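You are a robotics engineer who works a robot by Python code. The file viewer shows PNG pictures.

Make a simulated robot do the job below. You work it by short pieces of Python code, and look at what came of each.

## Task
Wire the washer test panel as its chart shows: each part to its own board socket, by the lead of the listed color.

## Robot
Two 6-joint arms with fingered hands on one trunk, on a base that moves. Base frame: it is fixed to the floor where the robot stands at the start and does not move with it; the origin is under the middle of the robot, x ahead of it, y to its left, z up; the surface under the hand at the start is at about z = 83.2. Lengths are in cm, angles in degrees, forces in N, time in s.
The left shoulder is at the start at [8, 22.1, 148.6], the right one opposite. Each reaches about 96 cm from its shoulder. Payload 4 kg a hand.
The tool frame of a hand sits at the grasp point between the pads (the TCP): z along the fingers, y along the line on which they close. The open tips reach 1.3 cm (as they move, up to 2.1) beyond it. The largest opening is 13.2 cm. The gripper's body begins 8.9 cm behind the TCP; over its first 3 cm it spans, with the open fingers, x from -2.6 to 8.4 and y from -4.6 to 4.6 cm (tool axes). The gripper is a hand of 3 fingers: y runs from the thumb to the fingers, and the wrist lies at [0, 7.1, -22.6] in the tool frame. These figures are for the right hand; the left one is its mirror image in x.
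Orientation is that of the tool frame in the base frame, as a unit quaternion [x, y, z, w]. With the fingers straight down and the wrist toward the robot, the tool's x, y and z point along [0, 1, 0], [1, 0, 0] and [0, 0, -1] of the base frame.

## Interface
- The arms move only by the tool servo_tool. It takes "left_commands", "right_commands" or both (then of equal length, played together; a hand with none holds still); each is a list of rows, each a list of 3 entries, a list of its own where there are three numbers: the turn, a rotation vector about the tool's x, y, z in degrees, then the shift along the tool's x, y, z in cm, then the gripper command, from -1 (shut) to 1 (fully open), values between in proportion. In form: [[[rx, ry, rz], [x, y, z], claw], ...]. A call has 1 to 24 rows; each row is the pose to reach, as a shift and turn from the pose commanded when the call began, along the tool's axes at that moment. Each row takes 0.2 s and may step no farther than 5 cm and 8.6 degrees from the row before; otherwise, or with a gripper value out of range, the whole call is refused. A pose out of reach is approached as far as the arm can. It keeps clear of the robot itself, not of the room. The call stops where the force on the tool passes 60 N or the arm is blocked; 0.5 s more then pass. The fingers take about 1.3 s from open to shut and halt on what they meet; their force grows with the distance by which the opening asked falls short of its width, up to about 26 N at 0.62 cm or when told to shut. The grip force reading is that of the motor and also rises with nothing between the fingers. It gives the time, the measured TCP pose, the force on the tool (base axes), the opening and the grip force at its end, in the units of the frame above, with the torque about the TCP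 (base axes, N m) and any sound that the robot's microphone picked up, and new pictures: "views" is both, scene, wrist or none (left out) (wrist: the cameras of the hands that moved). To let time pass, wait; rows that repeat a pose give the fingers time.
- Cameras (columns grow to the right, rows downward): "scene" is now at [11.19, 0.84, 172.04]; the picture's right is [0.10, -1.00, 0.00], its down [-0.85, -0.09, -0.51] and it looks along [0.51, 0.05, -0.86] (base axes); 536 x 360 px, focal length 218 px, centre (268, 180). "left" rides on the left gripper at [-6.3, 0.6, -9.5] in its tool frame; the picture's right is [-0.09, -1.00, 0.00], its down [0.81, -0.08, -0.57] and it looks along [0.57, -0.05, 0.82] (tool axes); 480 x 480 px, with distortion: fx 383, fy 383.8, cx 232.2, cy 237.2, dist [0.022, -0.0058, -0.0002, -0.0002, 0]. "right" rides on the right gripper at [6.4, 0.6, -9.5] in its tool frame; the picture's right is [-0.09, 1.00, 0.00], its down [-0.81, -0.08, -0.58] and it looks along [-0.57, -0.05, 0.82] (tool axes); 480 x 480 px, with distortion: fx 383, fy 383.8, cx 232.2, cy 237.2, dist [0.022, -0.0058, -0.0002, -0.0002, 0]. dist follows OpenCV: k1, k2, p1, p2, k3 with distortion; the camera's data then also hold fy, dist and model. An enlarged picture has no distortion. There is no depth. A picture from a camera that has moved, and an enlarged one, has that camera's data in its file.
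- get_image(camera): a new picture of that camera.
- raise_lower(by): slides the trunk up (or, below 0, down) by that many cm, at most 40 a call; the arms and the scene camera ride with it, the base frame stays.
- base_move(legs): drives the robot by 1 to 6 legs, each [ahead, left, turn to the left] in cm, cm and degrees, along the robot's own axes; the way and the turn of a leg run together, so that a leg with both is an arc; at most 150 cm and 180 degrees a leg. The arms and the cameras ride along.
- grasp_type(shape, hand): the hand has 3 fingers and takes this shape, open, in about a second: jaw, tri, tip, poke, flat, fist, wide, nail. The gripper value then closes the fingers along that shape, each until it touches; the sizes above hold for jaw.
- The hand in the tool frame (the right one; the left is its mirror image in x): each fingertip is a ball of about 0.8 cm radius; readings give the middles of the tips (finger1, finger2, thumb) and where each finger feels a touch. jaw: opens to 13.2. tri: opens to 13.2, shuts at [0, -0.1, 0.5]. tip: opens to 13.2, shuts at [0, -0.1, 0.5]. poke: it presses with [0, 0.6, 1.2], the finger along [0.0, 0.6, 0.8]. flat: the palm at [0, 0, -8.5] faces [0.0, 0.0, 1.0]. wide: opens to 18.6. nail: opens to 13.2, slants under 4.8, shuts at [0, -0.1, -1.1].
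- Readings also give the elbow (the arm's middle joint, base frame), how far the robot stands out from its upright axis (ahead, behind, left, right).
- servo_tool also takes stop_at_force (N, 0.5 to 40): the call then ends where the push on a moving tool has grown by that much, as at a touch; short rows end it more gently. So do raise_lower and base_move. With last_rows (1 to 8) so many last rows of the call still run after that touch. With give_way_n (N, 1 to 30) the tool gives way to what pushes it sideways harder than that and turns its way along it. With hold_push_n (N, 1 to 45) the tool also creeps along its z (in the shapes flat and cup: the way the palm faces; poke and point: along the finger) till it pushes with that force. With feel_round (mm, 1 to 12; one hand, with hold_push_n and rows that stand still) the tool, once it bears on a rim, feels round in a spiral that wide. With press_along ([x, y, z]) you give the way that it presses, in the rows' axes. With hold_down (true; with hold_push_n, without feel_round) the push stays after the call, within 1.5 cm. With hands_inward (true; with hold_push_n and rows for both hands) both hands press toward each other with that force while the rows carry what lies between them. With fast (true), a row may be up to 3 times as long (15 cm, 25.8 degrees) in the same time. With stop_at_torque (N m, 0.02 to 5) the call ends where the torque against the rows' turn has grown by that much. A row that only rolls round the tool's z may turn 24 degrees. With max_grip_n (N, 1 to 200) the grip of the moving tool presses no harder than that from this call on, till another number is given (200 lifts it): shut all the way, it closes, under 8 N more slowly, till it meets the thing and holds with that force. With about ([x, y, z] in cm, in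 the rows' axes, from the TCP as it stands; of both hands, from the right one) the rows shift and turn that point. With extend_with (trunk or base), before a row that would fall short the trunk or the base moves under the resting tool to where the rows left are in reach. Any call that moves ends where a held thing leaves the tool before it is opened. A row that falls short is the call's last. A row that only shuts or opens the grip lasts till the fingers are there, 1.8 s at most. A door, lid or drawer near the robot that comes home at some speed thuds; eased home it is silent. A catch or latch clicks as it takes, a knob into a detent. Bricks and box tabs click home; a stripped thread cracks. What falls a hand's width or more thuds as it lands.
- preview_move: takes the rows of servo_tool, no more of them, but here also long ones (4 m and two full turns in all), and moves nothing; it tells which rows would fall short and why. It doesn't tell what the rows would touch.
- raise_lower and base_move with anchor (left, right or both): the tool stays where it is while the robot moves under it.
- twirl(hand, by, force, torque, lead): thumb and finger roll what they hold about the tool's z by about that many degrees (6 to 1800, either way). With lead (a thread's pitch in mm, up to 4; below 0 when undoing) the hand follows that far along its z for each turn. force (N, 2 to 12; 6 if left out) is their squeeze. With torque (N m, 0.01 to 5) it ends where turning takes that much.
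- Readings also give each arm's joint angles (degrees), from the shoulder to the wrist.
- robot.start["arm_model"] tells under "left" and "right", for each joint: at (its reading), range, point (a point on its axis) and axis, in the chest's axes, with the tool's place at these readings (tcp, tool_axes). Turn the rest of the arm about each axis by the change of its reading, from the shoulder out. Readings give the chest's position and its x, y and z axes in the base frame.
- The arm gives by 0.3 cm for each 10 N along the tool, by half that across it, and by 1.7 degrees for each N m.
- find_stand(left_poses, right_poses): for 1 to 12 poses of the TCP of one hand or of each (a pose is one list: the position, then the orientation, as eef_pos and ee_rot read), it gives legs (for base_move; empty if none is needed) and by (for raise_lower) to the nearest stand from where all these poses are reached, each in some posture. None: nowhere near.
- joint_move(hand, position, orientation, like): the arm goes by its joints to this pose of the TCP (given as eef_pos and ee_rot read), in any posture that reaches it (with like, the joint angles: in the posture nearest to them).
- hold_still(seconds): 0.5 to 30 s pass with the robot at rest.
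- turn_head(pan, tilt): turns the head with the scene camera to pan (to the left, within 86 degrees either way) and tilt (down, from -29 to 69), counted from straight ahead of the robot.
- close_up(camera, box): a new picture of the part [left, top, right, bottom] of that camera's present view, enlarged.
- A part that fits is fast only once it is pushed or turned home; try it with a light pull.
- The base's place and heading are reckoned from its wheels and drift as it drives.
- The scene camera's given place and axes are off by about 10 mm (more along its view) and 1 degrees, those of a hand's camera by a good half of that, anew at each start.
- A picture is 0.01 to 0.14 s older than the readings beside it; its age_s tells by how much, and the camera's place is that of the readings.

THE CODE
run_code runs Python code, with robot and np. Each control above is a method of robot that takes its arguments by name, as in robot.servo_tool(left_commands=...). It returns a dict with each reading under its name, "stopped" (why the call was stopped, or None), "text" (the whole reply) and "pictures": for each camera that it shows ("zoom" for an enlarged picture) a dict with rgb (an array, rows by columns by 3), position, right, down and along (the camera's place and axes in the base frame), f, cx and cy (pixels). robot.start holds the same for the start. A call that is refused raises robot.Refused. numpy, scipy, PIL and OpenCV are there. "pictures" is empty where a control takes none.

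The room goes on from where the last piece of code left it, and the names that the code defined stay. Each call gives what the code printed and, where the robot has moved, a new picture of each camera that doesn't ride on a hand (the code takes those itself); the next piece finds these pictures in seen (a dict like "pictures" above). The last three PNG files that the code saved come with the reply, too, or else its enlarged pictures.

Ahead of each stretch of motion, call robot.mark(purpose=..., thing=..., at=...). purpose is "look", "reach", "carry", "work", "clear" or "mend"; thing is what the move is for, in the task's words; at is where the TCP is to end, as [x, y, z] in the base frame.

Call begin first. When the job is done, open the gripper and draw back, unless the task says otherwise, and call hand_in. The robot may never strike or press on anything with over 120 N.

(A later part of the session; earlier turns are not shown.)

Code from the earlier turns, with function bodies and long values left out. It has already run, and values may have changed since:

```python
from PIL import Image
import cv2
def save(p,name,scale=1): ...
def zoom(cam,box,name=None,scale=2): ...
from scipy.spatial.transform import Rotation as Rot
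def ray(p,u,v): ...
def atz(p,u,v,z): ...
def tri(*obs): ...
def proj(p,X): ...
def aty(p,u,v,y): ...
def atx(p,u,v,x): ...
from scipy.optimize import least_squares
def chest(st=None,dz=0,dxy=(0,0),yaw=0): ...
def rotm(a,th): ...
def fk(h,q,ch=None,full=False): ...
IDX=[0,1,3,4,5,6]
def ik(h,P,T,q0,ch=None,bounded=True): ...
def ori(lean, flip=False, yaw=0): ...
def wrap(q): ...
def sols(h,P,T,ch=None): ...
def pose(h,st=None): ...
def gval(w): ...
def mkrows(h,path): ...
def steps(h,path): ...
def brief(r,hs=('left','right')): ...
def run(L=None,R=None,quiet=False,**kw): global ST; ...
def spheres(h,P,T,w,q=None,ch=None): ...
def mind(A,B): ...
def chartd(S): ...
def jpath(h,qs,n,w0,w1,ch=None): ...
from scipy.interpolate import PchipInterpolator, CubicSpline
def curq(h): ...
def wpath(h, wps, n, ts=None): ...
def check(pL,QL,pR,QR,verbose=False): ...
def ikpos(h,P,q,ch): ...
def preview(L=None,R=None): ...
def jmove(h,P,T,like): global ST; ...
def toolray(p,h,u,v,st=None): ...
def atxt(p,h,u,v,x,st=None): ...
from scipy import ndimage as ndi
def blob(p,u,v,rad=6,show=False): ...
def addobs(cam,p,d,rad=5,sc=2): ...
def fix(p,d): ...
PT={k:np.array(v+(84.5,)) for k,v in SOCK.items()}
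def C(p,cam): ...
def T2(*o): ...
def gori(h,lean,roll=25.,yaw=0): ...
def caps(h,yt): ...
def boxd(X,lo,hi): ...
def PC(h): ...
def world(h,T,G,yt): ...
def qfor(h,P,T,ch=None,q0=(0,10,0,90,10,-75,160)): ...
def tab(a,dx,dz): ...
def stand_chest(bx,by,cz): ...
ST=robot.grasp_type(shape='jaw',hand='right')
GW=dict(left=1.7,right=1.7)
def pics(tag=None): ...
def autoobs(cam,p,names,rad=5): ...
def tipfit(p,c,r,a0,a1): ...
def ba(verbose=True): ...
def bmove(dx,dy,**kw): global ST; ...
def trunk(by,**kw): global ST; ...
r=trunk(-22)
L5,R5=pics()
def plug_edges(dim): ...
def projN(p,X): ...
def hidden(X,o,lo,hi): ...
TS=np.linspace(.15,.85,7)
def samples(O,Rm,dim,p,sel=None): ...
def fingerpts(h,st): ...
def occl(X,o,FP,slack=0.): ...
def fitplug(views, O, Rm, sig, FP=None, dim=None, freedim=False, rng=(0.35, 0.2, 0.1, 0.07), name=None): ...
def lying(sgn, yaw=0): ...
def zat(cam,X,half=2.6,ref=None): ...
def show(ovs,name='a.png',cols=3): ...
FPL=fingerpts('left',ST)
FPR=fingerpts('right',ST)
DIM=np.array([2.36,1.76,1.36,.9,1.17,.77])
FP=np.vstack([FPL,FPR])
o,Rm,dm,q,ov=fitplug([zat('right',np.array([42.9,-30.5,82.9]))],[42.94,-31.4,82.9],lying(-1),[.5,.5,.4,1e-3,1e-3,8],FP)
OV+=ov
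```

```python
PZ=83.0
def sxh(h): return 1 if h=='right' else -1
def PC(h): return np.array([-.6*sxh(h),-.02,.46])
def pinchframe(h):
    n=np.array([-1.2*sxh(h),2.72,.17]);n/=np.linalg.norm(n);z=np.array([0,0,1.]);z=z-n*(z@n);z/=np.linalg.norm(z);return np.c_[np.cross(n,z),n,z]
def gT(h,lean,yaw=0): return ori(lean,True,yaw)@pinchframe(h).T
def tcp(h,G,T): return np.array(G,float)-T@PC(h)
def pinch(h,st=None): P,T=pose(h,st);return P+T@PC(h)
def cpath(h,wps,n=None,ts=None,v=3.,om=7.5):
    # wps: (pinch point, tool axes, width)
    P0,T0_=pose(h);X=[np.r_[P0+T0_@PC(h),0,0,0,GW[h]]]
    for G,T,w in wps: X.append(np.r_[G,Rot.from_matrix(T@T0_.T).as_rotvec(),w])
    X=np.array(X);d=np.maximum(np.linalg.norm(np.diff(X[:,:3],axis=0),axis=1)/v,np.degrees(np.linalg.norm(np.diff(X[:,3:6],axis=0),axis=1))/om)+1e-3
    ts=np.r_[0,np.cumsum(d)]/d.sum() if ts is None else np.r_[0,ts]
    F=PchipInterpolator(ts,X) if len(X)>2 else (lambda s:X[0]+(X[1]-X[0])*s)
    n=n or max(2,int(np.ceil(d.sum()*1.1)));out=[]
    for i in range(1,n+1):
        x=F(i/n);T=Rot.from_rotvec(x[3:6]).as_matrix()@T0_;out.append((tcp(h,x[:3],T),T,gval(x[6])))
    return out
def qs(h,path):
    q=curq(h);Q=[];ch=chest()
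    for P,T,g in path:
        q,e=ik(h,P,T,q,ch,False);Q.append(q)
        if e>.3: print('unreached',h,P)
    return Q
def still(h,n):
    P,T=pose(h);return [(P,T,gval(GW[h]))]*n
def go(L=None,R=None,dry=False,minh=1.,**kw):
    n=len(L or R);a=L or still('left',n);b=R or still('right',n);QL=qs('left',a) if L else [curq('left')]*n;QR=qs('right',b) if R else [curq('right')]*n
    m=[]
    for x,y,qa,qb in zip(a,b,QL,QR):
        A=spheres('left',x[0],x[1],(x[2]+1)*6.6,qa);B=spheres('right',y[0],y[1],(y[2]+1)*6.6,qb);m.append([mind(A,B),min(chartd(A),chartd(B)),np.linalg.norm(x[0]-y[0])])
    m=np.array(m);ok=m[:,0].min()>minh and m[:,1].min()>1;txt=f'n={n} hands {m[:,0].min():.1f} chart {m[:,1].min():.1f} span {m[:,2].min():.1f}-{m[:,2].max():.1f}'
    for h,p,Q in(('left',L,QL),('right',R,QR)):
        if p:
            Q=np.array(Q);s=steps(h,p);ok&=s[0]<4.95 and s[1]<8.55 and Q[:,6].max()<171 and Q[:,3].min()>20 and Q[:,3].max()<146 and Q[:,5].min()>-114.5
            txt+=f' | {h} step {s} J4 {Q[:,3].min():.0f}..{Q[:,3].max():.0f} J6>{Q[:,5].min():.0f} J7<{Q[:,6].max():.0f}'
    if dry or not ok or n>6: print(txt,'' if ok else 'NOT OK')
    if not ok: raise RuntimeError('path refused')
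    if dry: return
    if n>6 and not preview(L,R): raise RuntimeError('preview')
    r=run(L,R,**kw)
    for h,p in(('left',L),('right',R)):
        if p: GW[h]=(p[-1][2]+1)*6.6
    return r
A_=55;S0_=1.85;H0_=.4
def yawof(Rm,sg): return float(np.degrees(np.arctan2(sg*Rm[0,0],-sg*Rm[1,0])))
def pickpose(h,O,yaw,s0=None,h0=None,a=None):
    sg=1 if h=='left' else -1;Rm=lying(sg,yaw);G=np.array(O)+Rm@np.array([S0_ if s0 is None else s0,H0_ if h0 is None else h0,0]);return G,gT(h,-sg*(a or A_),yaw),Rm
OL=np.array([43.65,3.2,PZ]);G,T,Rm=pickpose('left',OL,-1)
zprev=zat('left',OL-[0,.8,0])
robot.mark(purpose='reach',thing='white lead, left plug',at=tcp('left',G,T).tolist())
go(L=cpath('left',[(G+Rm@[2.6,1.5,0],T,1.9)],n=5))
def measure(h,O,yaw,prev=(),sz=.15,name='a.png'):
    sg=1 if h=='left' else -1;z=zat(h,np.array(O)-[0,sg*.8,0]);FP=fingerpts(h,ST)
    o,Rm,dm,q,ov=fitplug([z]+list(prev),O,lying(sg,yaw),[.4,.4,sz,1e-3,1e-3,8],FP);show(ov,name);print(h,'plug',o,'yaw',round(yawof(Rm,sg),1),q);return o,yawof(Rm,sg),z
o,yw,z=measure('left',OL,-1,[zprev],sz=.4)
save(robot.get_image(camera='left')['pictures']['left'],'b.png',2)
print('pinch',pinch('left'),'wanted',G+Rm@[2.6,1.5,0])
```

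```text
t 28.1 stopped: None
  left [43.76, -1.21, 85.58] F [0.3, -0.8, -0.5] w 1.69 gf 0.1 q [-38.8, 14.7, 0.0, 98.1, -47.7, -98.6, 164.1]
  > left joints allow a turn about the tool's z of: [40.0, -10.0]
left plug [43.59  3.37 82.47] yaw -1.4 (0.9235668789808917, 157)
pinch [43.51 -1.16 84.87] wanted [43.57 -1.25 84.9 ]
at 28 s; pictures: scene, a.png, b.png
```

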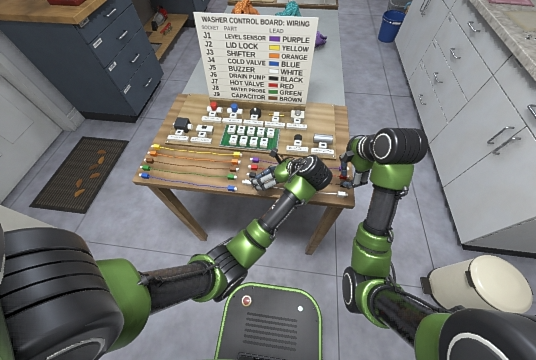

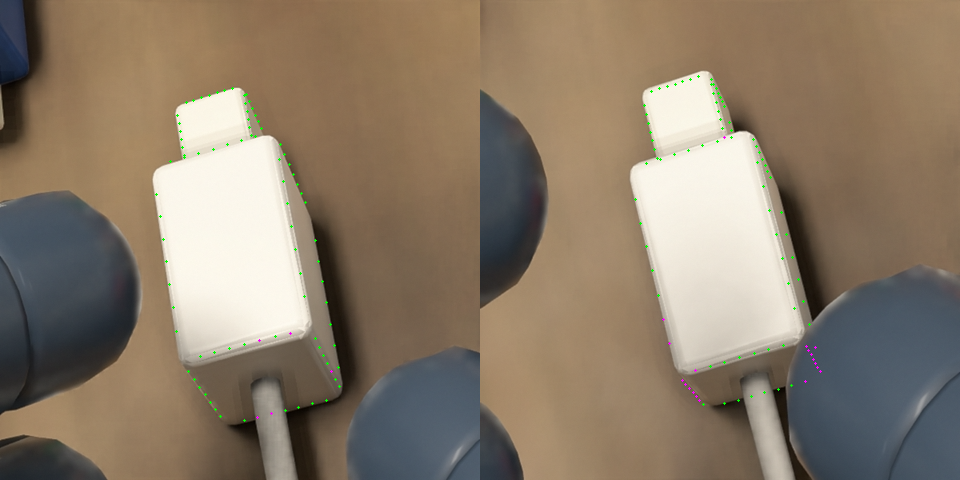

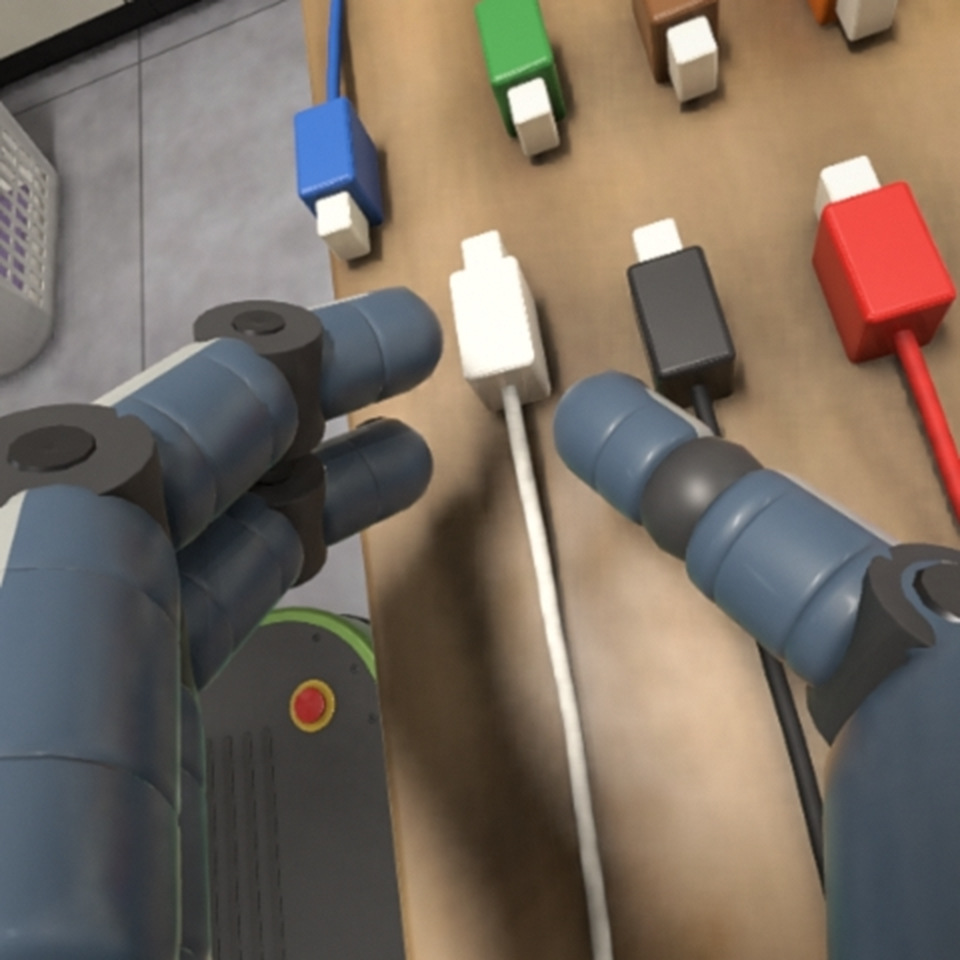

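```python
PT0={k:v.copy() for k,v in PT.items()};SZ=85.64
def register(verbose=True,dz=False):
    global PT
    ref=robot.get_image(camera='scene')['pictures']['scene'];q=C(ref,'scene');UV=np.array([proj(q,PT[n]) for n in PT]);res=[]
    u0,u1=UV[:,0].min()-8,UV[:,0].max()+8;vm=(UV[:,1].min()+UV[:,1].max())/2
    for a in(u0,(u0+u1)/2-5):
        wd=(u1-u0)/2+5;p=robot.close_up(camera='scene',box=[int(a),int(vm-wd*.336),int(a+wd),int(vm+wd*.336)])['pictures']['zoom'];z=C(p,'scene')
        for n in PT:
            if n in USED: continue
            uv=proj(z,PT[n])
            if not(15<uv[0]<520 and 15<uv[1]<345): continue
            b=blob(p,uv[0],uv[1],7)
            exp=1.25*(z['f']/np.linalg.norm(PT[n]-z['position']))**2*.72
            if b is not None and .6*exp<b[1]<1.5*exp: res.append((n,z,b[0]))
    c0=np.array([65,5,0.])
    tf=lambda x,X:rotm([0,0,1],np.radians(x[2]))@(X-c0)+c0+[x[0],x[1],x[3]]
    def f(x): return np.r_[np.concatenate([(proj(z,tf(x,PT0[n]))-uv)/z['f']*90/.04 for n,z,uv in res]),x[3]/(1 if dz else .001)]
    s=least_squares(f,np.zeros(4),loss='cauchy');PT={n:tf(s.x,PT0[n]) for n in PT0}
    global TF,YAW;TF=lambda X,x=s.x:tf(x,np.array(X,float));YAW=s.x[2]
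    if verbose: print('register',s.x,len(res),'res',np.round(np.median(np.abs(s.fun))*.04,3),np.round(np.abs(s.fun).max()*.04,2))
USED=set()
register(dz=True);register()
OV=[];FP=np.vstack([fingerpts('left',ST),fingerpts('right',ST)])
for n,O,sg in [('red',(50.33,2.2,83),1),('green',(45.24,7.35,83),-1),('blue',(40.6,6.3,83),-1),('white',(43.64,3.2,83),1),('black',(46.98,2.2,83),1)]:
    O=np.array(O);c=O-[0,sg*.8,0];vl=zat('left',c);vr=zat('right',c);vs=zat('scene',c)
    o,Rm,dm,q,ov=fitplug([vl,vr],O,lying(sg),[.5,.5,.4,1e-3,1e-3,8],FP,rng=(.45,.3,.2,.1,.07));OV+=ov;print(n,'L+R',o,q)
    if n in('green','blue'):
        o,Rm,dm,q,ov=fitplug([vl,vs],O,lying(sg),[.5,.5,.4,1e-3,1e-3,8],FP,rng=(.45,.3,.2,.1,.07));OV+=ov[1:];print(n,'L+S',o,q)
show(OV,cols=4)
```

```text
register [-0.09 -0.1  -0.15 -0.05] 19 res 0.009 0.05
register [-0.14 -0.11 -0.15 -0.  ] 19 res 0.011 0.05
red L+R [50.38  2.33 82.5 ] (0.8837209302325582, 86)
green L+R [45.23  7.08 83.14] (0.8362068965517241, 116)
green L+S [45.22  7.19 82.9 ] (0.8114285714285714, 175)
blue L+R [40.42  6.61 82.42] (0.801980198019802, 101)
blue L+S [40.6   6.13 82.83] (0.6820512820512821, 195)
white L+R [43.61  3.21 82.69] (0.8495575221238938, 113)
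black L+R [46.93  2.26 82.6 ] (0.935064935064935, 77)
at 28 s; pictures: a.png
```

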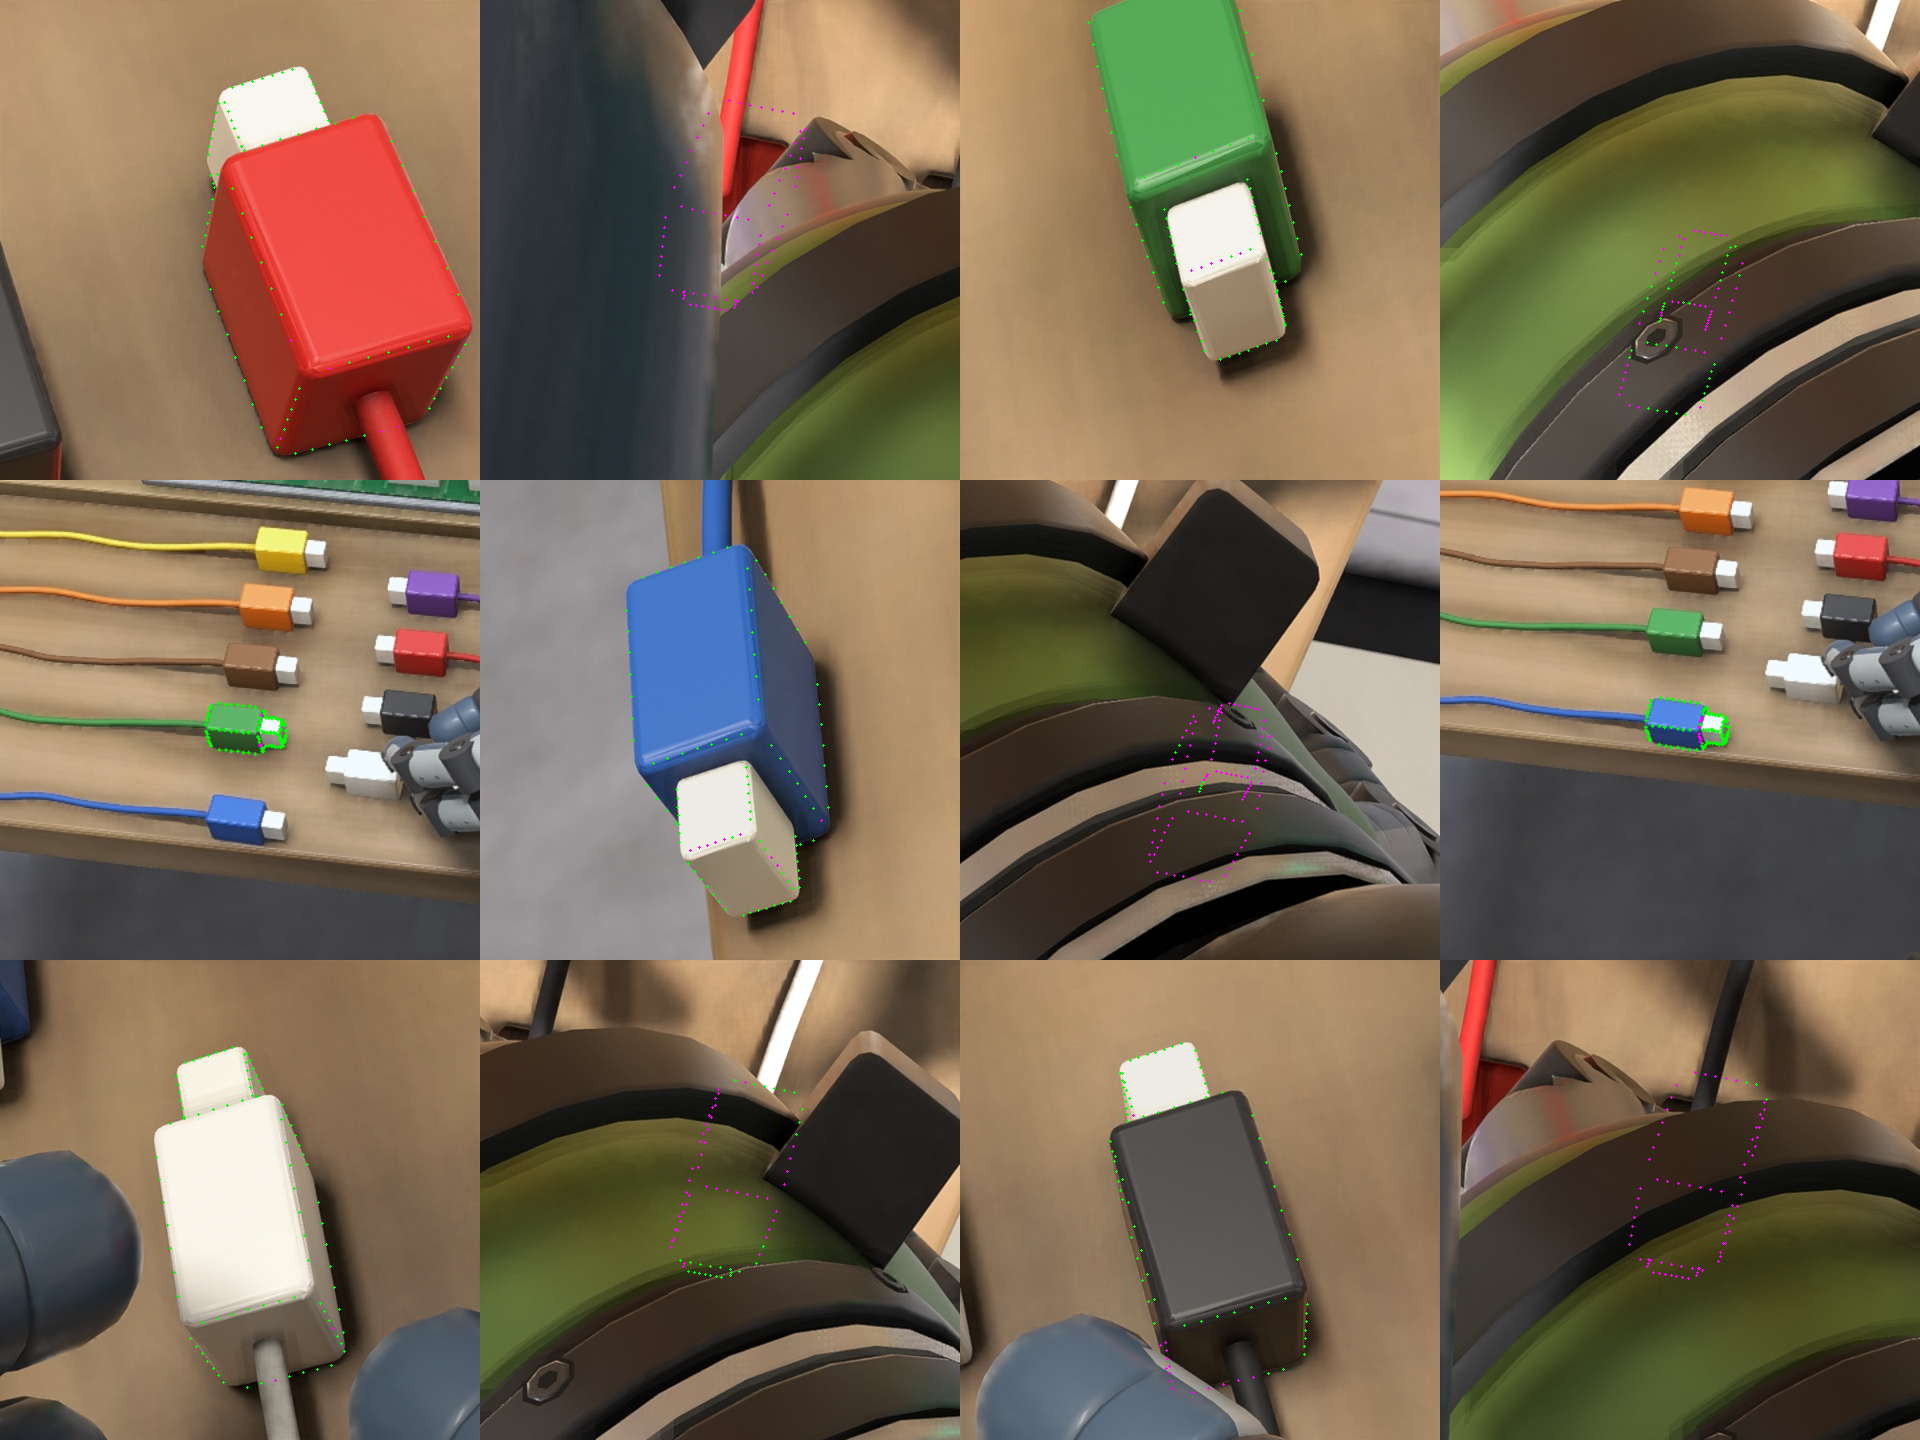

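```python
PZ=82.9;DIM=np.array([2.32,1.74,1.32,.9,1.15,.76])
OL,ywL,z=measure('left',np.array([43.62,3.2,PZ]),-1,sz=1e-3)
G,T,Rm=pickpose('left',OL,ywL)
dx=Rm[:,2]*np.sign(Rm[0,2])*-.12
robot.mark(purpose='reach',thing='white lead, left plug',at=tcp('left',G,T).tolist())
r=go(L=cpath('left',[(G+dx+Rm@[1.3,.35,0],T,1.9),(G+dx,T,1.9)],n=5),stop_at_force=4)
print(pinch('left'),G,r['left_fingertips'])
save(robot.get_image(camera='left')['pictures']['left'],'b.png',2)
save(zat('scene',G),'c.png',2)
o,yw,z=measure('left',OL,ywL,sz=1e-3)
```

```text
left plug [43.65  3.06 82.9 ] yaw -0.8 (0.9166666666666666, 84)
t 30.0 stopped: None
  left [43.73, 1.11, 83.97] F [-0.1, 0.4, 1.2] w 1.69 gf 0.0 q [-36.6, 12.0, 0.0, 99.1, -46.8, -95.9, 164.0]
  > left joints allow a turn about the tool's z of: [50.0, -10.0]
[43.48  1.16 83.26] [43.62  1.21 83.3 ] [[-1.16, 1.74, 0.58], [1.26, 1.66, 0.67], [-0.07, -1.8, 0.36]]
left plug [43.85  3.17 82.9 ] yaw -0.7 (0.9506172839506173, 81)
at 30 s; pictures: scene, b.png, c.png, a.png
```

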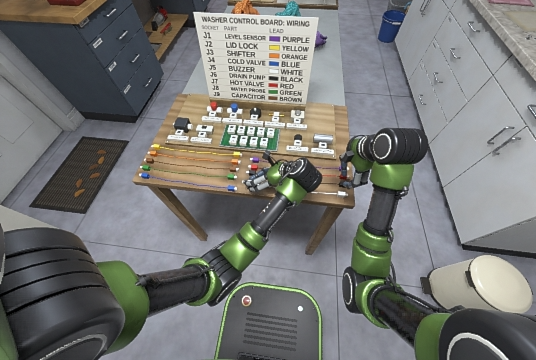

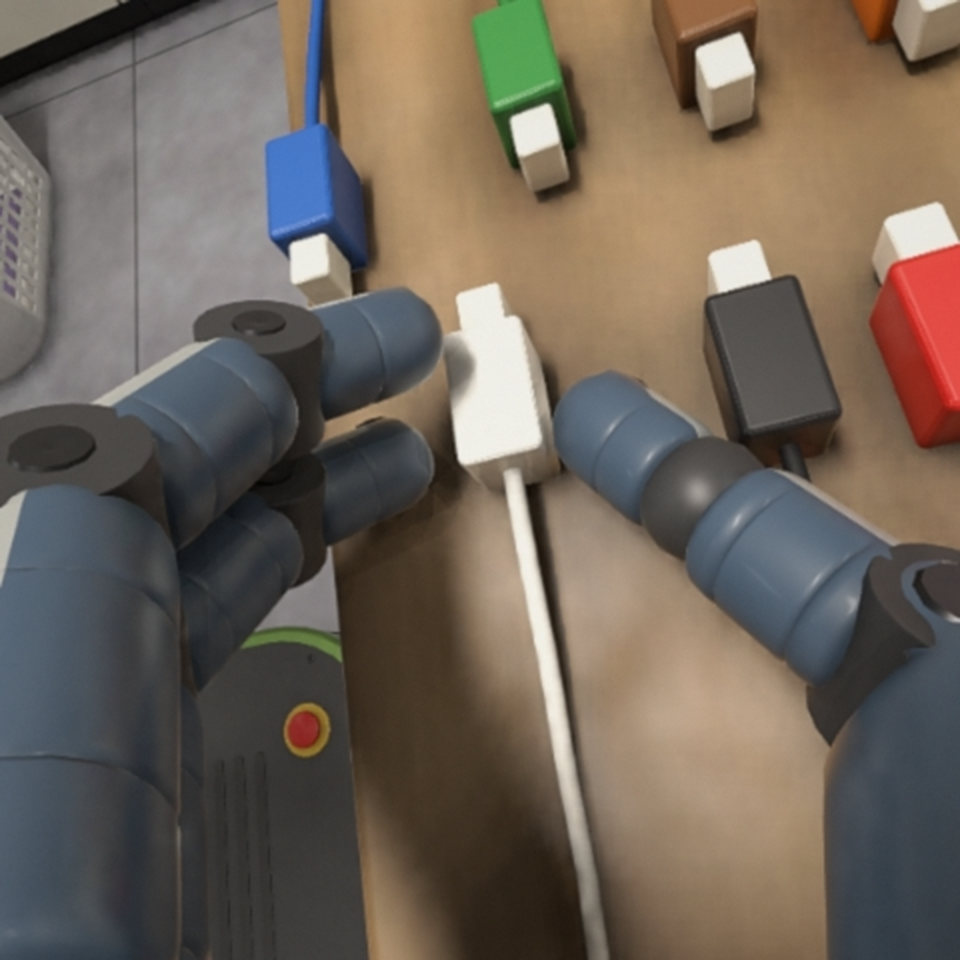

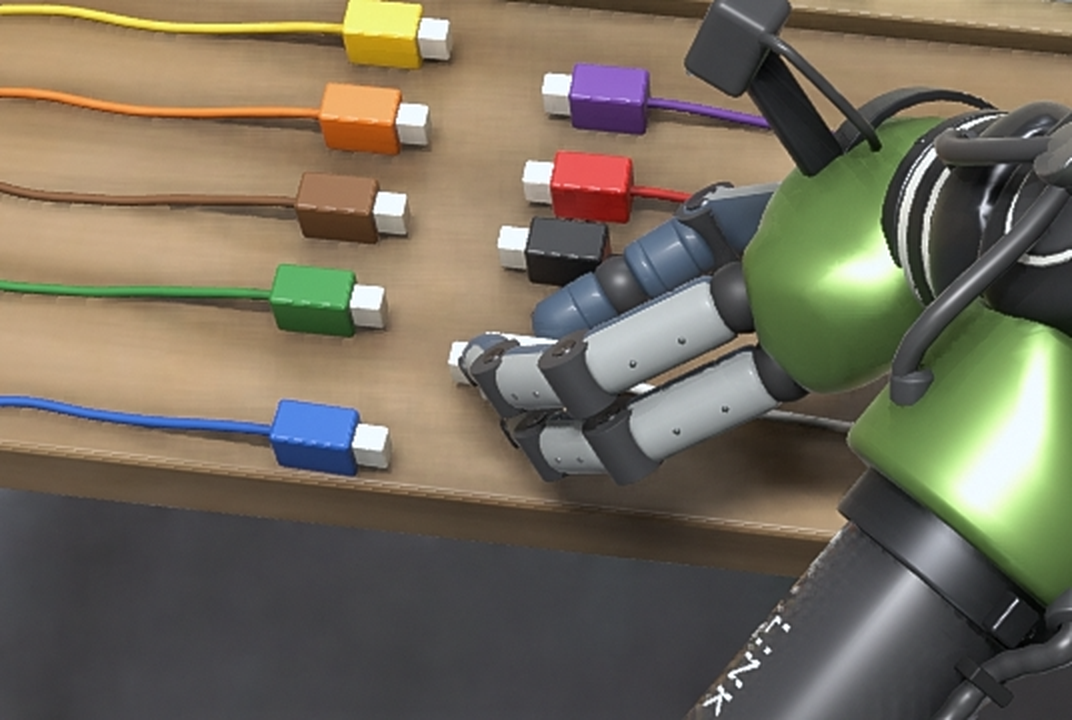

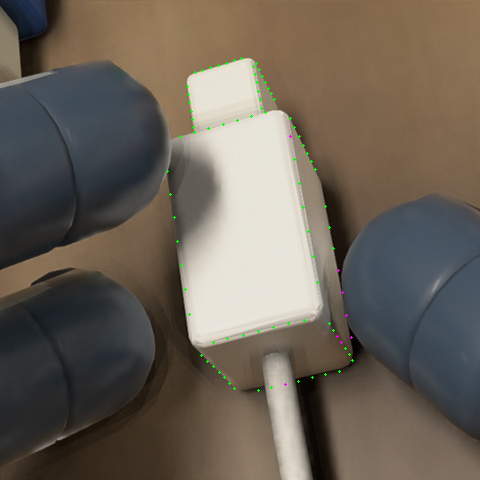

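```python
G,T,Rm=pickpose('left',o,yw);G2=G-[.1,0,0]
robot.mark(purpose='reach',thing='white lead, left plug',at=tcp('left',G2,T).tolist())
P=tcp('left',G2,T)
r=go(L=[(P,T,gval(1.4)),(P,T,gval(.9)),(P,T,gval(.5)),(P,T,gval(.5)),(P,T,gval(.5))],max_grip_n=16)
print(pinch('left'),G,r['left_fingertips'])
save(robot.get_image(camera='left')['pictures']['left'],'b.png',2)
def inhand(h,O,Rm,name='a.png',sig=(.25,.25,.25,8,8,8)):
    z=zat(h,np.array(O)+Rm[:,0]*.8);FP=fingerpts(h,ST)
    o,R_,dm,q,ov=fitplug([z],O,Rm,sig,FP);show(ov,name);return o,R_,q
o1,R1_,q=inhand('left',o,Rm,sig=(.3,.3,.05,8,8,8));print(o1,np.degrees(Rot.from_matrix(R1_@lying(1).T).as_rotvec()),q)
```

```text
t 31.7 stopped: None
  left [44.11, 1.33, 83.97] F [1.4, -1.0, 0.6] w 1.01 gf 15.9 q [-36.1, 12.3, 0.0, 98.6, -47.2, -95.5, 164.3]
  > left_mean force: [0.31, -0.25, 0.88]
  > left_touch: [[-0.73, 0.09, 0.98], [0.89, 0.85, 0.44], [0.36, -0.38, 0.3]]
  > right_mean force: [-0.11, 0.1, 0.2]
  > left joints allow a turn about the tool's z of: [50.0, -10.0]
[43.86  1.38 83.26] [43.82  1.32 83.3 ] [[-1.18, 0.43, 0.19], [1.22, 1.38, 0.56], [0.04, -0.82, 0.27]]
[43.81  3.22 82.9 ] [ 0.2  -3.54 -3.7 ] (0.9411764705882353, 17)
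at 32 s; pictures: scene, b.png, a.png
```

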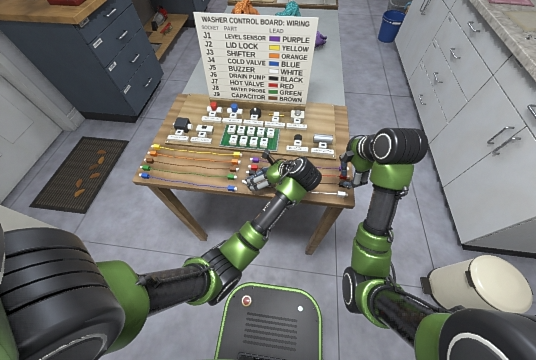

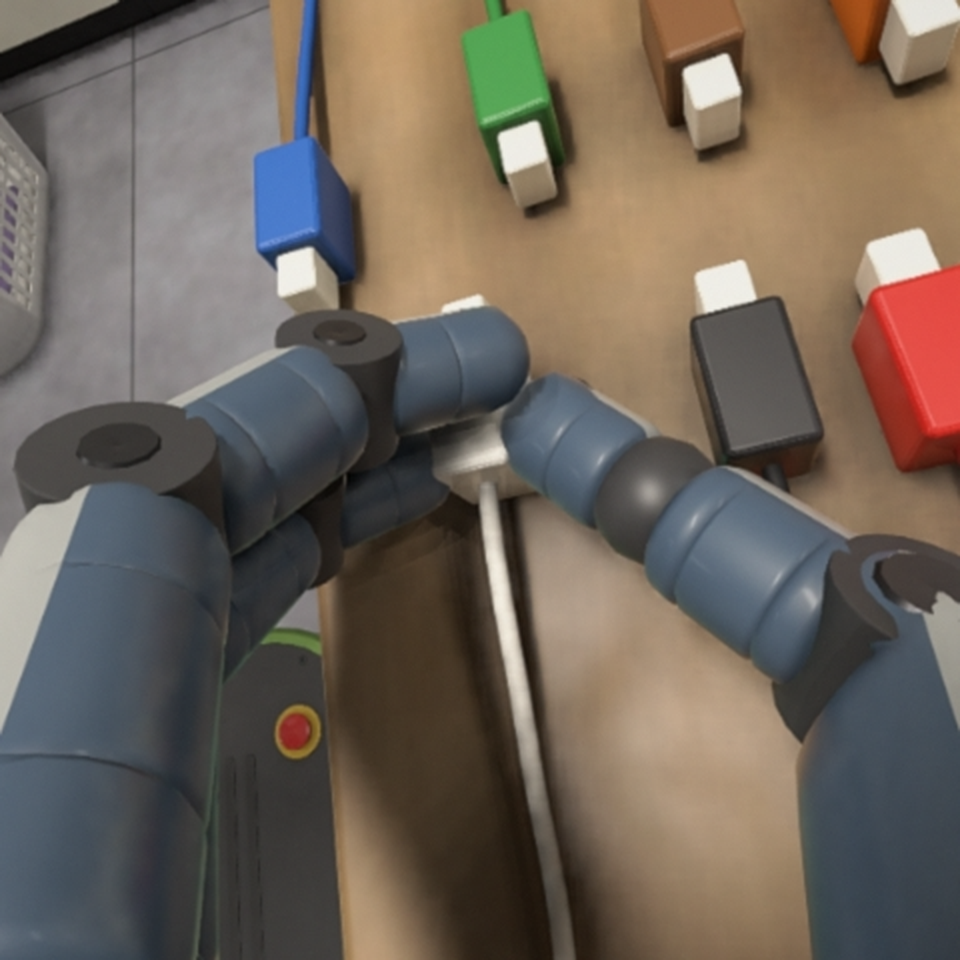

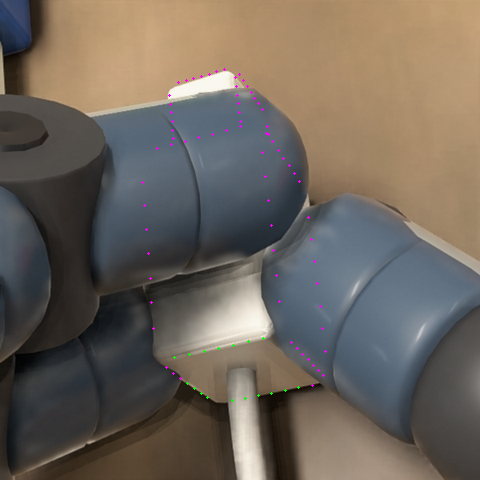

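```python
def rel(h,O,Rm,st=None): P,T=pose(h,st);return T.T@(O-P),T.T@Rm
def absr(h,o,R_,st=None): P,T=pose(h,st);return P+T@o,T@R_
HELD={'left':rel('left',o,Rm)};print(HELD['left'])
robot.mark(purpose='carry',thing='white lead, left plug',at=[43.9,-1,87])
r=go(L=cpath('left',[(pinch('left')+[-.3,-1.2,2.6],gT('left',-40),.5)],n=4))
print(r['left_fingertips'])
save(robot.get_image(camera='left')['pictures']['left'],'b.png',2)
O,Rm=absr('left',*HELD['left']);c=O+Rm[:,0]*.7
def drawplug(p,O,Rm,col=(255,0,0)):
    im=np.asarray(p['rgb']).astype('uint8').copy()
    uv=projN(p,samples(O,Rm,DIM,p)[0])
    for a in uv: cv2.circle(im,(int(round(a[0])),int(round(a[1]))),1,col,-1)
    return im
show([drawplug(zat(cam,c),O,Rm) for cam in('left','right','scene')])
```

```text
(array([-0.09,  0.22,  2.13]), array([[ 0.54, -0.74,  0.4 ],
       [-0.19,  0.36,  0.92],
       [-0.82, -0.57,  0.06]]))
t 33.2 stopped: None
  left [43.67, 0.33, 86.61] F [0.5, 0.5, -0.4] w 0.76 gf 11.6 q [-32.6, 12.7, 0.0, 109.7, -34.4, -99.8, 164.3]
  > left_touch: [[-0.66, -0.16, 0.79], [0.92, 0.82, 0.42], [0.37, -0.41, 0.28]]
  > left joints allow a turn about the tool's z of: [40.0, -10.0]
[[-1.16, 0.18, 0.12], [1.22, 1.38, 0.56], [-0.01, -1.03, 0.29]]
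at 33 s; pictures: scene, b.png, a.png
```

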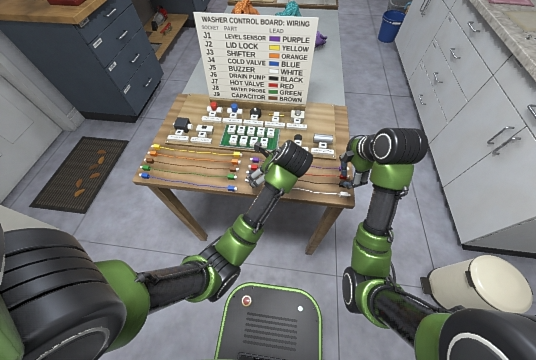

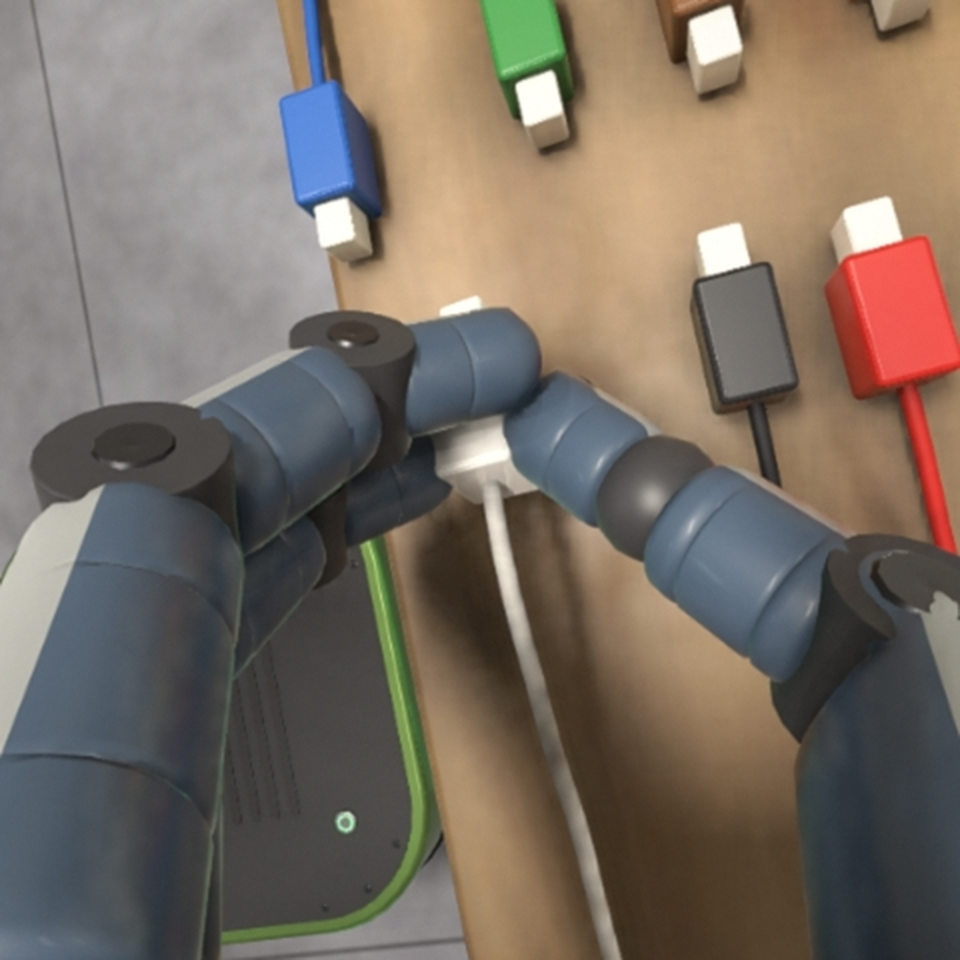

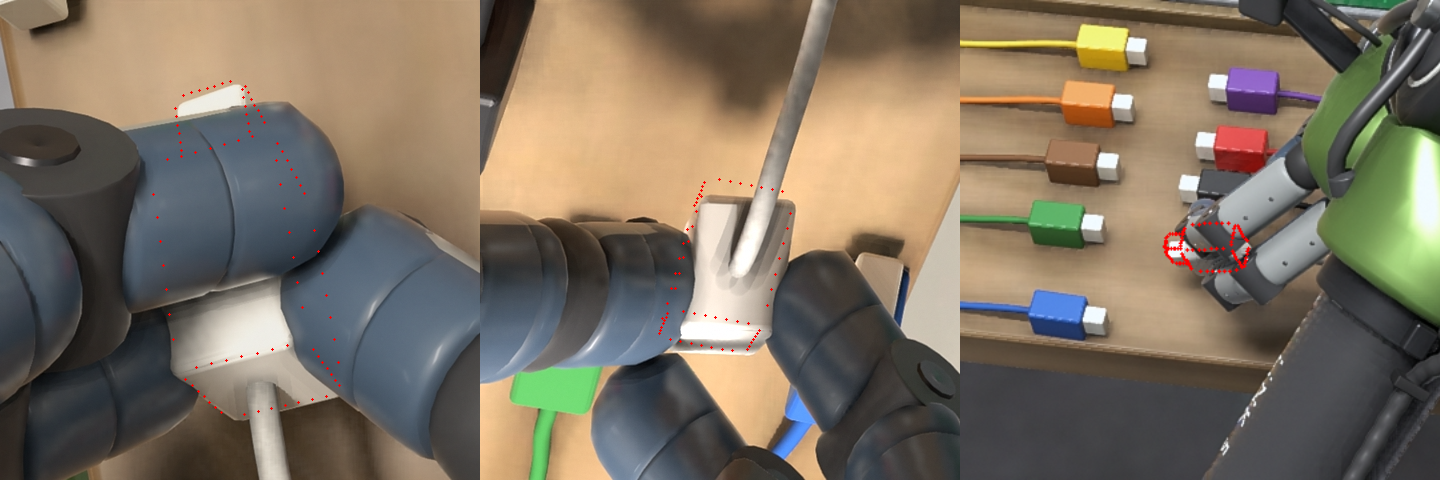

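```python
OR,ywR,z=measure('right',np.array([42.94,-31.42,PZ]),-1,sz=1e-3)
G,T,Rm=pickpose('right',OR,ywR)
robot.mark(purpose='reach',thing='white lead, right plug',at=tcp('right',G,T).tolist())
n=13
pL=cpath('left',[(np.array([44,-1.6,86.6]),gT('left',-3),.5),(np.array([44,-1.8,86.6]),gT('left',2),.5)],n=n,ts=[.6,1])
pR=cpath('right',[(G+Rm@[1.5,6,0],gT('right',22),1.9),(G+Rm@[2.6,1.5,0],T,1.9)],n=n,ts=[.5,1])
r=go(pL,pR);print(r['left_fingertips'])
OR,ywR,z=measure('right',OR,ywR,sz=1e-3)
save(robot.get_image(camera='right')['pictures']['right'],'b.png',2)
save(robot.get_image(camera='left')['pictures']['left'],'c.png',2)
```

```text
right plug [ 42.93 -31.35  82.9 ] yaw -3.6 (0.7083333333333334, 48)
n=13 hands 0.1 chart 32.8 span 25.7-30.0 | left step [0.3 6.8] J4 112..121 J6>-99 J7<174 | right step [0.8 5.8] J4 101..130 J6>-105 J7<165 NOT OK
Traceback (most recent call last):
  File "code33", line 8, in <module>
    r=go(pL,pR);print(r['left_fingertips'])
  File "code28", line 40, in go
    if not ok: raise RuntimeError('path refused')
               ^^^^^^^^^^^^^^^^^^^^^^^^^^^^^^^^^^
RuntimeError: path refused
at 33 s; pictures: a.png
```

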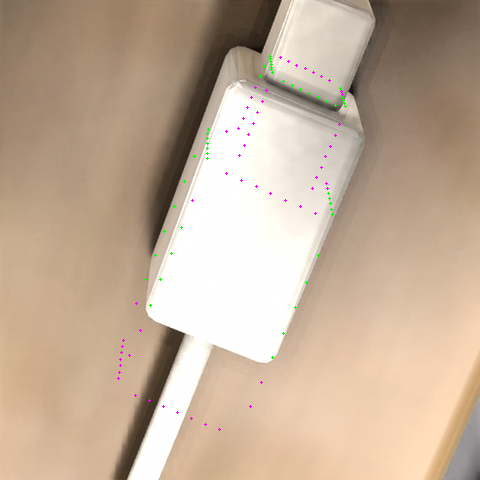

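```python
def coarse(p,O,sg,yaw,FP,rx=1.2,ry=2.5):
    im=cv2.GaussianBlur(np.sqrt(np.asarray(p['rgb']).astype(np.float32))*16,(0,0),max(1,.07*p['f']/np.linalg.norm(O-p['position'])))
    gx=cv2.Sobel(im,cv2.CV_32F,1,0)/8;gy=cv2.Sobel(im,cv2.CV_32F,0,1)/8;best=[];H,W=im.shape[:2]
    for yw in yaw+np.arange(-18,19,6):
        Rm=lying(sg,yw);X,D,sel=samples(O,Rm,DIM,p);s=np.array([a[2] for a in sel]);X=X[s];D=D[s]
        for dx in np.arange(-rx,rx+.01,.15):
            for dy in np.arange(-ry,ry+.01,.15):
                Y=X+[dx,dy,0];uv=projN(p,Y);t=projN(p,Y+.02*D)-uv;t/=np.linalg.norm(t,axis=1)[:,None]
                ins=(uv[:,0]>0)&(uv[:,1]>0)&(uv[:,0]<W-1)&(uv[:,1]<H-1);i=np.clip(uv[:,1].round().astype(int),0,H-1);j=np.clip(uv[:,0].round().astype(int),0,W-1)
                g=np.linalg.norm(-gx[i,j]*t[:,1:]+gy[i,j]*t[:,:1],axis=1)*ins;best.append((np.sqrt(g).mean(),dx,dy,yw))
    s,dx,dy,yw=max(best);return O+[dx,dy,0],yw
def measure(h,O,yaw,name='a.png',rx=1.0,ry=2.2,cam=None):
    cam=cam or h;sg=1 if h=='left' else -1;O=np.array(O,float);O[2]=PZ;FP=np.vstack([fingerpts(k,ST) for k in('left','right')])
    if ry>0: O,yaw=coarse(zat(cam,O-[0,sg*.8,0],half=4.5),O,sg,yaw,FP,rx,ry)
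    z=zat(cam,O-[0,sg*.8,0])
    o,Rm,dm,q,ov=fitplug([z],O,lying(sg,yaw),[.4,.4,1e-3,1e-3,1e-3,8],FP,rng=(.25,.15,.1,.07));show(ov,name);print(h,'plug',o,'yaw',round(yawof(Rm,sg),1),np.round(q,2));return o,yawof(Rm,sg),q
OR,ywR,q=measure('right',np.array([42.94,-31.42,PZ]),-1)
print('table corner',atz(C(R5,'right'),330,22,82.0))
G,T,Rm=pickpose('right',OR+[0,1.5,0],ywR)
qR,_=qfor('right',tcp('right',G+Rm@[2.6,1.5,0],T),T);B=spheres('right',tcp('right',G+Rm@[2.6,1.5,0],T),T,1.9,qR)
for y in (0.3,1.5):
  for lean in(-20,-10,0,10,20,35):
    TL=gT('left',lean);PL=tcp('left',[43.6,y,86.6],TL);q,_=qfor('left',PL,TL);A=spheres('left',PL,TL,.5,q)
    d=[(np.linalg.norm(a-b)-ra-rb,i,j) for i,(a,ra) in enumerate(A) for j,(b,rb) in enumerate(B)];print(y,lean,np.round(q[IDX]),np.round(min(d),1))
```

```text
right plug [ 42.95 -32.16  82.9 ] yaw -2.3 [  0.96 104.  ]
table corner [ 39.93 -35.04  82.  ]
0.3 -20 [-23.  11. 118. -14. -99. 167.] [-3.6  5.   8. ]
0.3 -10 [-17.  10. 121.  -3. -98. 169.] [-1.4  5.   8. ]
0.3 0 [-11.   8. 123.   9. -95. 171.] [1. 5. 8.]
0.3 10 [ -5.   7. 123.  20. -92. 172.] [3.1 4.  8. ]
0.3 20 [  1.   5. 122.  32. -88. 172.] [5. 4. 8.]
0.3 35 [  9.   3. 117.  49. -83. 171.] [7.9 4.  8. ]
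1.5 -20 [-21.  11. 119. -13. -99. 166.] [-2.7  5.   8. ]
1.5 -10 [-15.  10. 122.  -2. -98. 168.] [-0.4  5.   8. ]
1.5 0 [ -9.   8. 123.  10. -95. 170.] [2.1 5.  8. ]
1.5 10 [ -3.   7. 123.  22. -92. 171.] [4.2 4.  8. ]
1.5 20 [  3.   5. 122.  33. -89. 171.] [6.1 4.  8. ]
1.5 35 [ 11.   3. 117.  50. -84. 170.] [9. 4. 8.]
at 33 s; pictures: a.png
```

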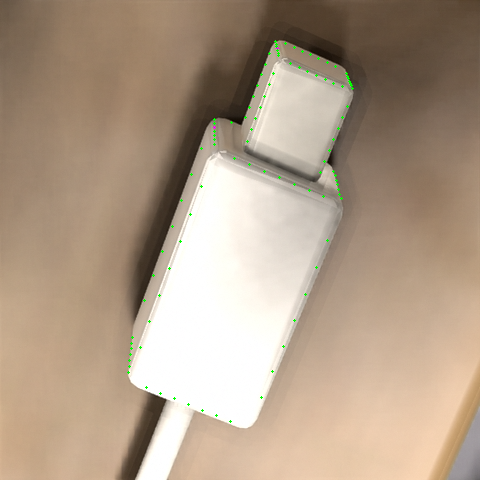

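```python
def easy(h,G,lean,lim=166,ch=None):
    sg=1 if h=='left' else -1
    for y in np.arange(0,31,2):
        T=gT(h,lean,-sg*y);q,_=qfor(h,tcp(h,G,T),T,ch)
        if q[6]<=lim: return T,-sg*y
        T=gT(h,lean,sg*y);q,_=qfor(h,tcp(h,G,T),T,ch)
        if q[6]<=lim: return T,sg*y
    raise RuntimeError
GL=np.array([43.6,.6,86.6]);TL,y=easy('left',GL,12);print(y)
G,T,Rm=pickpose('right',OR+[0,1.5,0],ywR)
n=9
pL=cpath('left',[(GL,TL,.5)],n=n)
pR=cpath('right',[(G+Rm@[2,4.5,0],gT('right',40),1.9)],n=n)
robot.mark(purpose='reach',thing='white lead, right plug',at=tcp('right',G,T).tolist())
r=go(pL,pR);print(r['left_fingertips'])
OR,ywR,q=measure('right',OR+[0,1.5,0],ywR)
save(robot.get_image(camera='right')['pictures']['right'],'b.png',2)
zoom('scene',[230,110,400,230],'c.png',2);
```

```text
-8
n=9 hands 8.8 chart 33.3 span 28.2-30.2 | left step [0.1 5.8] J4 112..122 J6>-99 J7<166 | right step [0.6 4.5] J4 115..130 J6>-104 J7<164 
t 36.4 stopped: None
  left [44.04, 1.05, 87.04] F [-0.3, 0.4, -0.1] w 0.73 gf 10.6 q [-2.2, 7.7, 0.0, 121.6, 28.3, -94.0, 165.9]
  right [43.26, -26.84, 88.44] F [0.3, 0.4, 0.1] w 1.97 gf 0.1 q [-27.9, 10.6, 0.0, 116.0, -32.8, -101.2, 158.7]
  > left_touch: [-, [0.86, 0.84, 0.49], [0.28, -0.5, 0.48]]
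  > left joints allow a turn about the tool's z of: [50.0, 0.0]
  > right joints allow a turn about the tool's z of: [10.0, -30.0]
[[-1.19, 0.44, 0.21], [1.21, 1.2, 0.47], [0.01, -1.09, 0.28]]
right plug [ 43.06 -30.61  82.9 ] yaw -0.7 [ 0.97 90.  ]
at 36 s; pictures: scene, a.png, b.png, c.png
```

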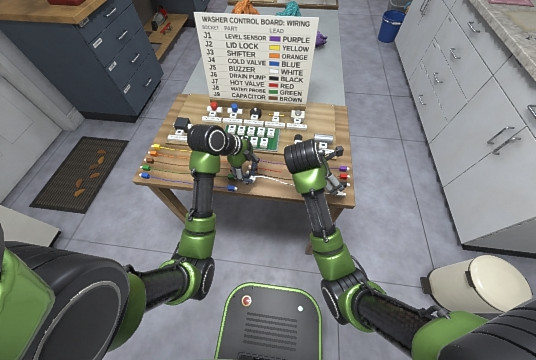

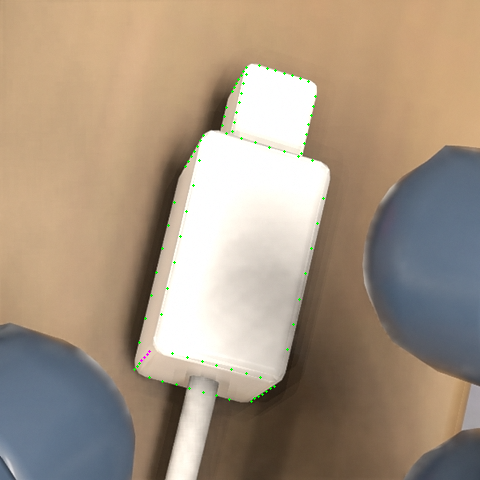

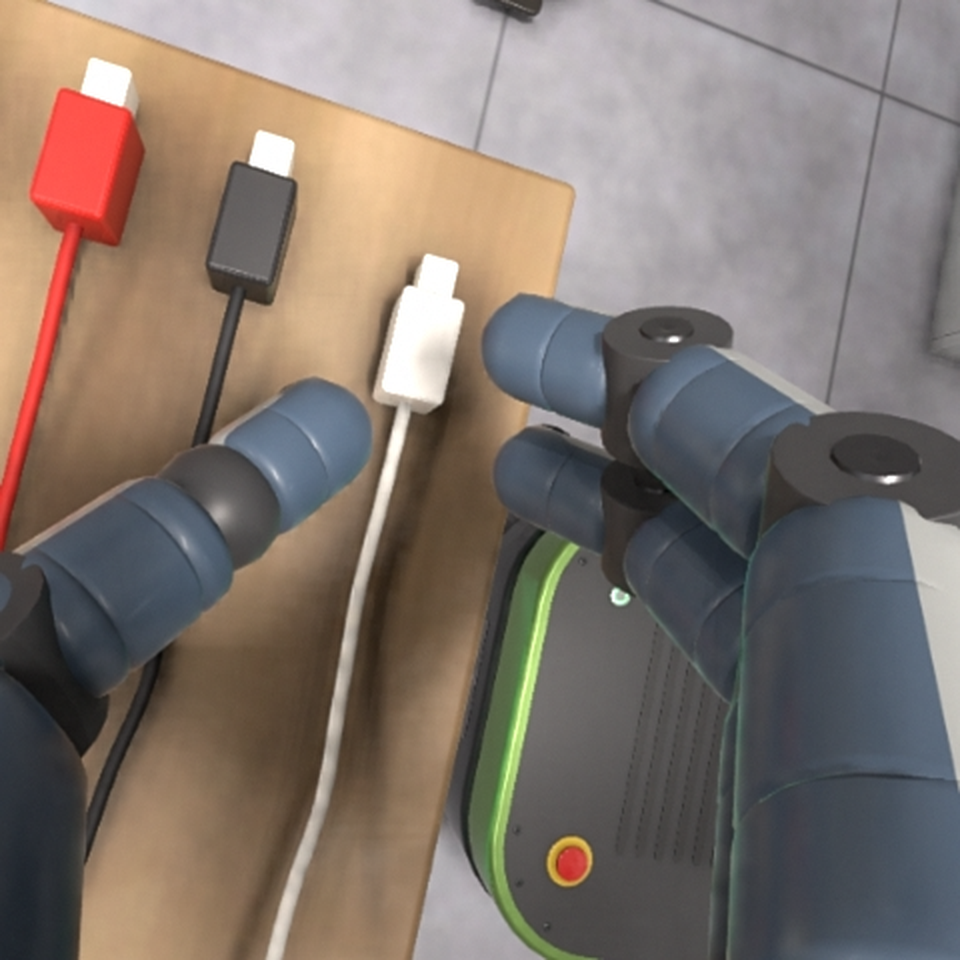

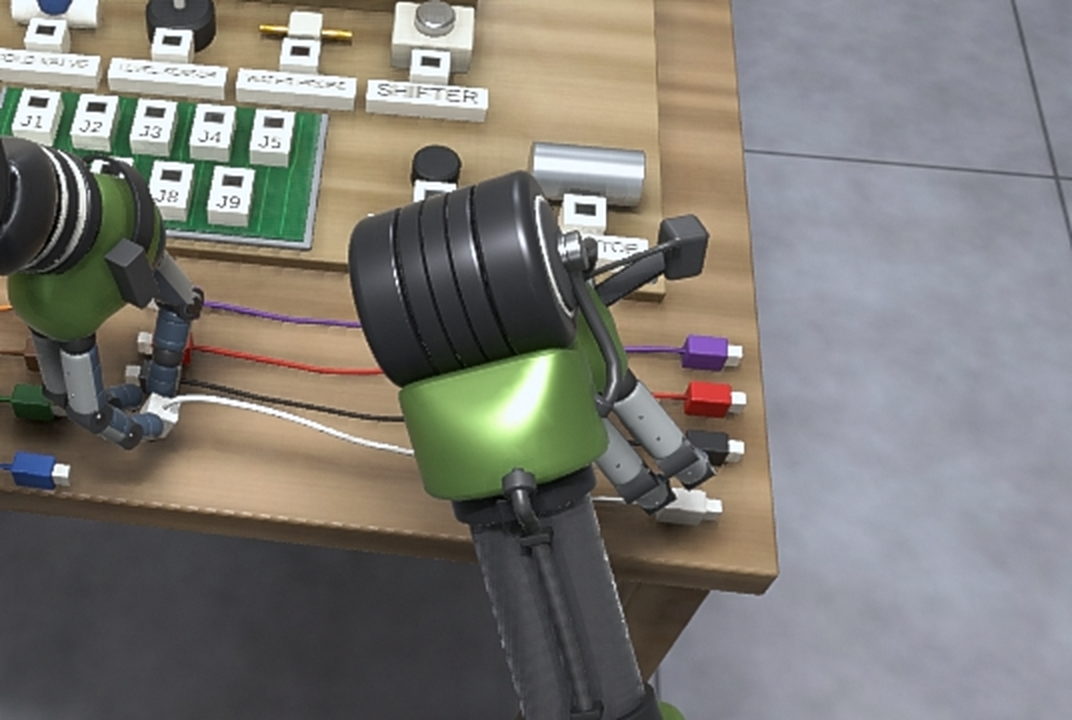

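```python
O,Rm=absr('left',*HELD['left']);c=O+Rm[:,0]*.7
v=[zat(cam,c) for cam in('left','scene')];show([drawplug(p,O,Rm) for p in v],'a.png')
save(robot.get_image(camera='left')['pictures']['left'],'b.png',2);save(v[1],'c.png',2)
```

```text
at 36 s; pictures: a.png, b.png, c.png
```

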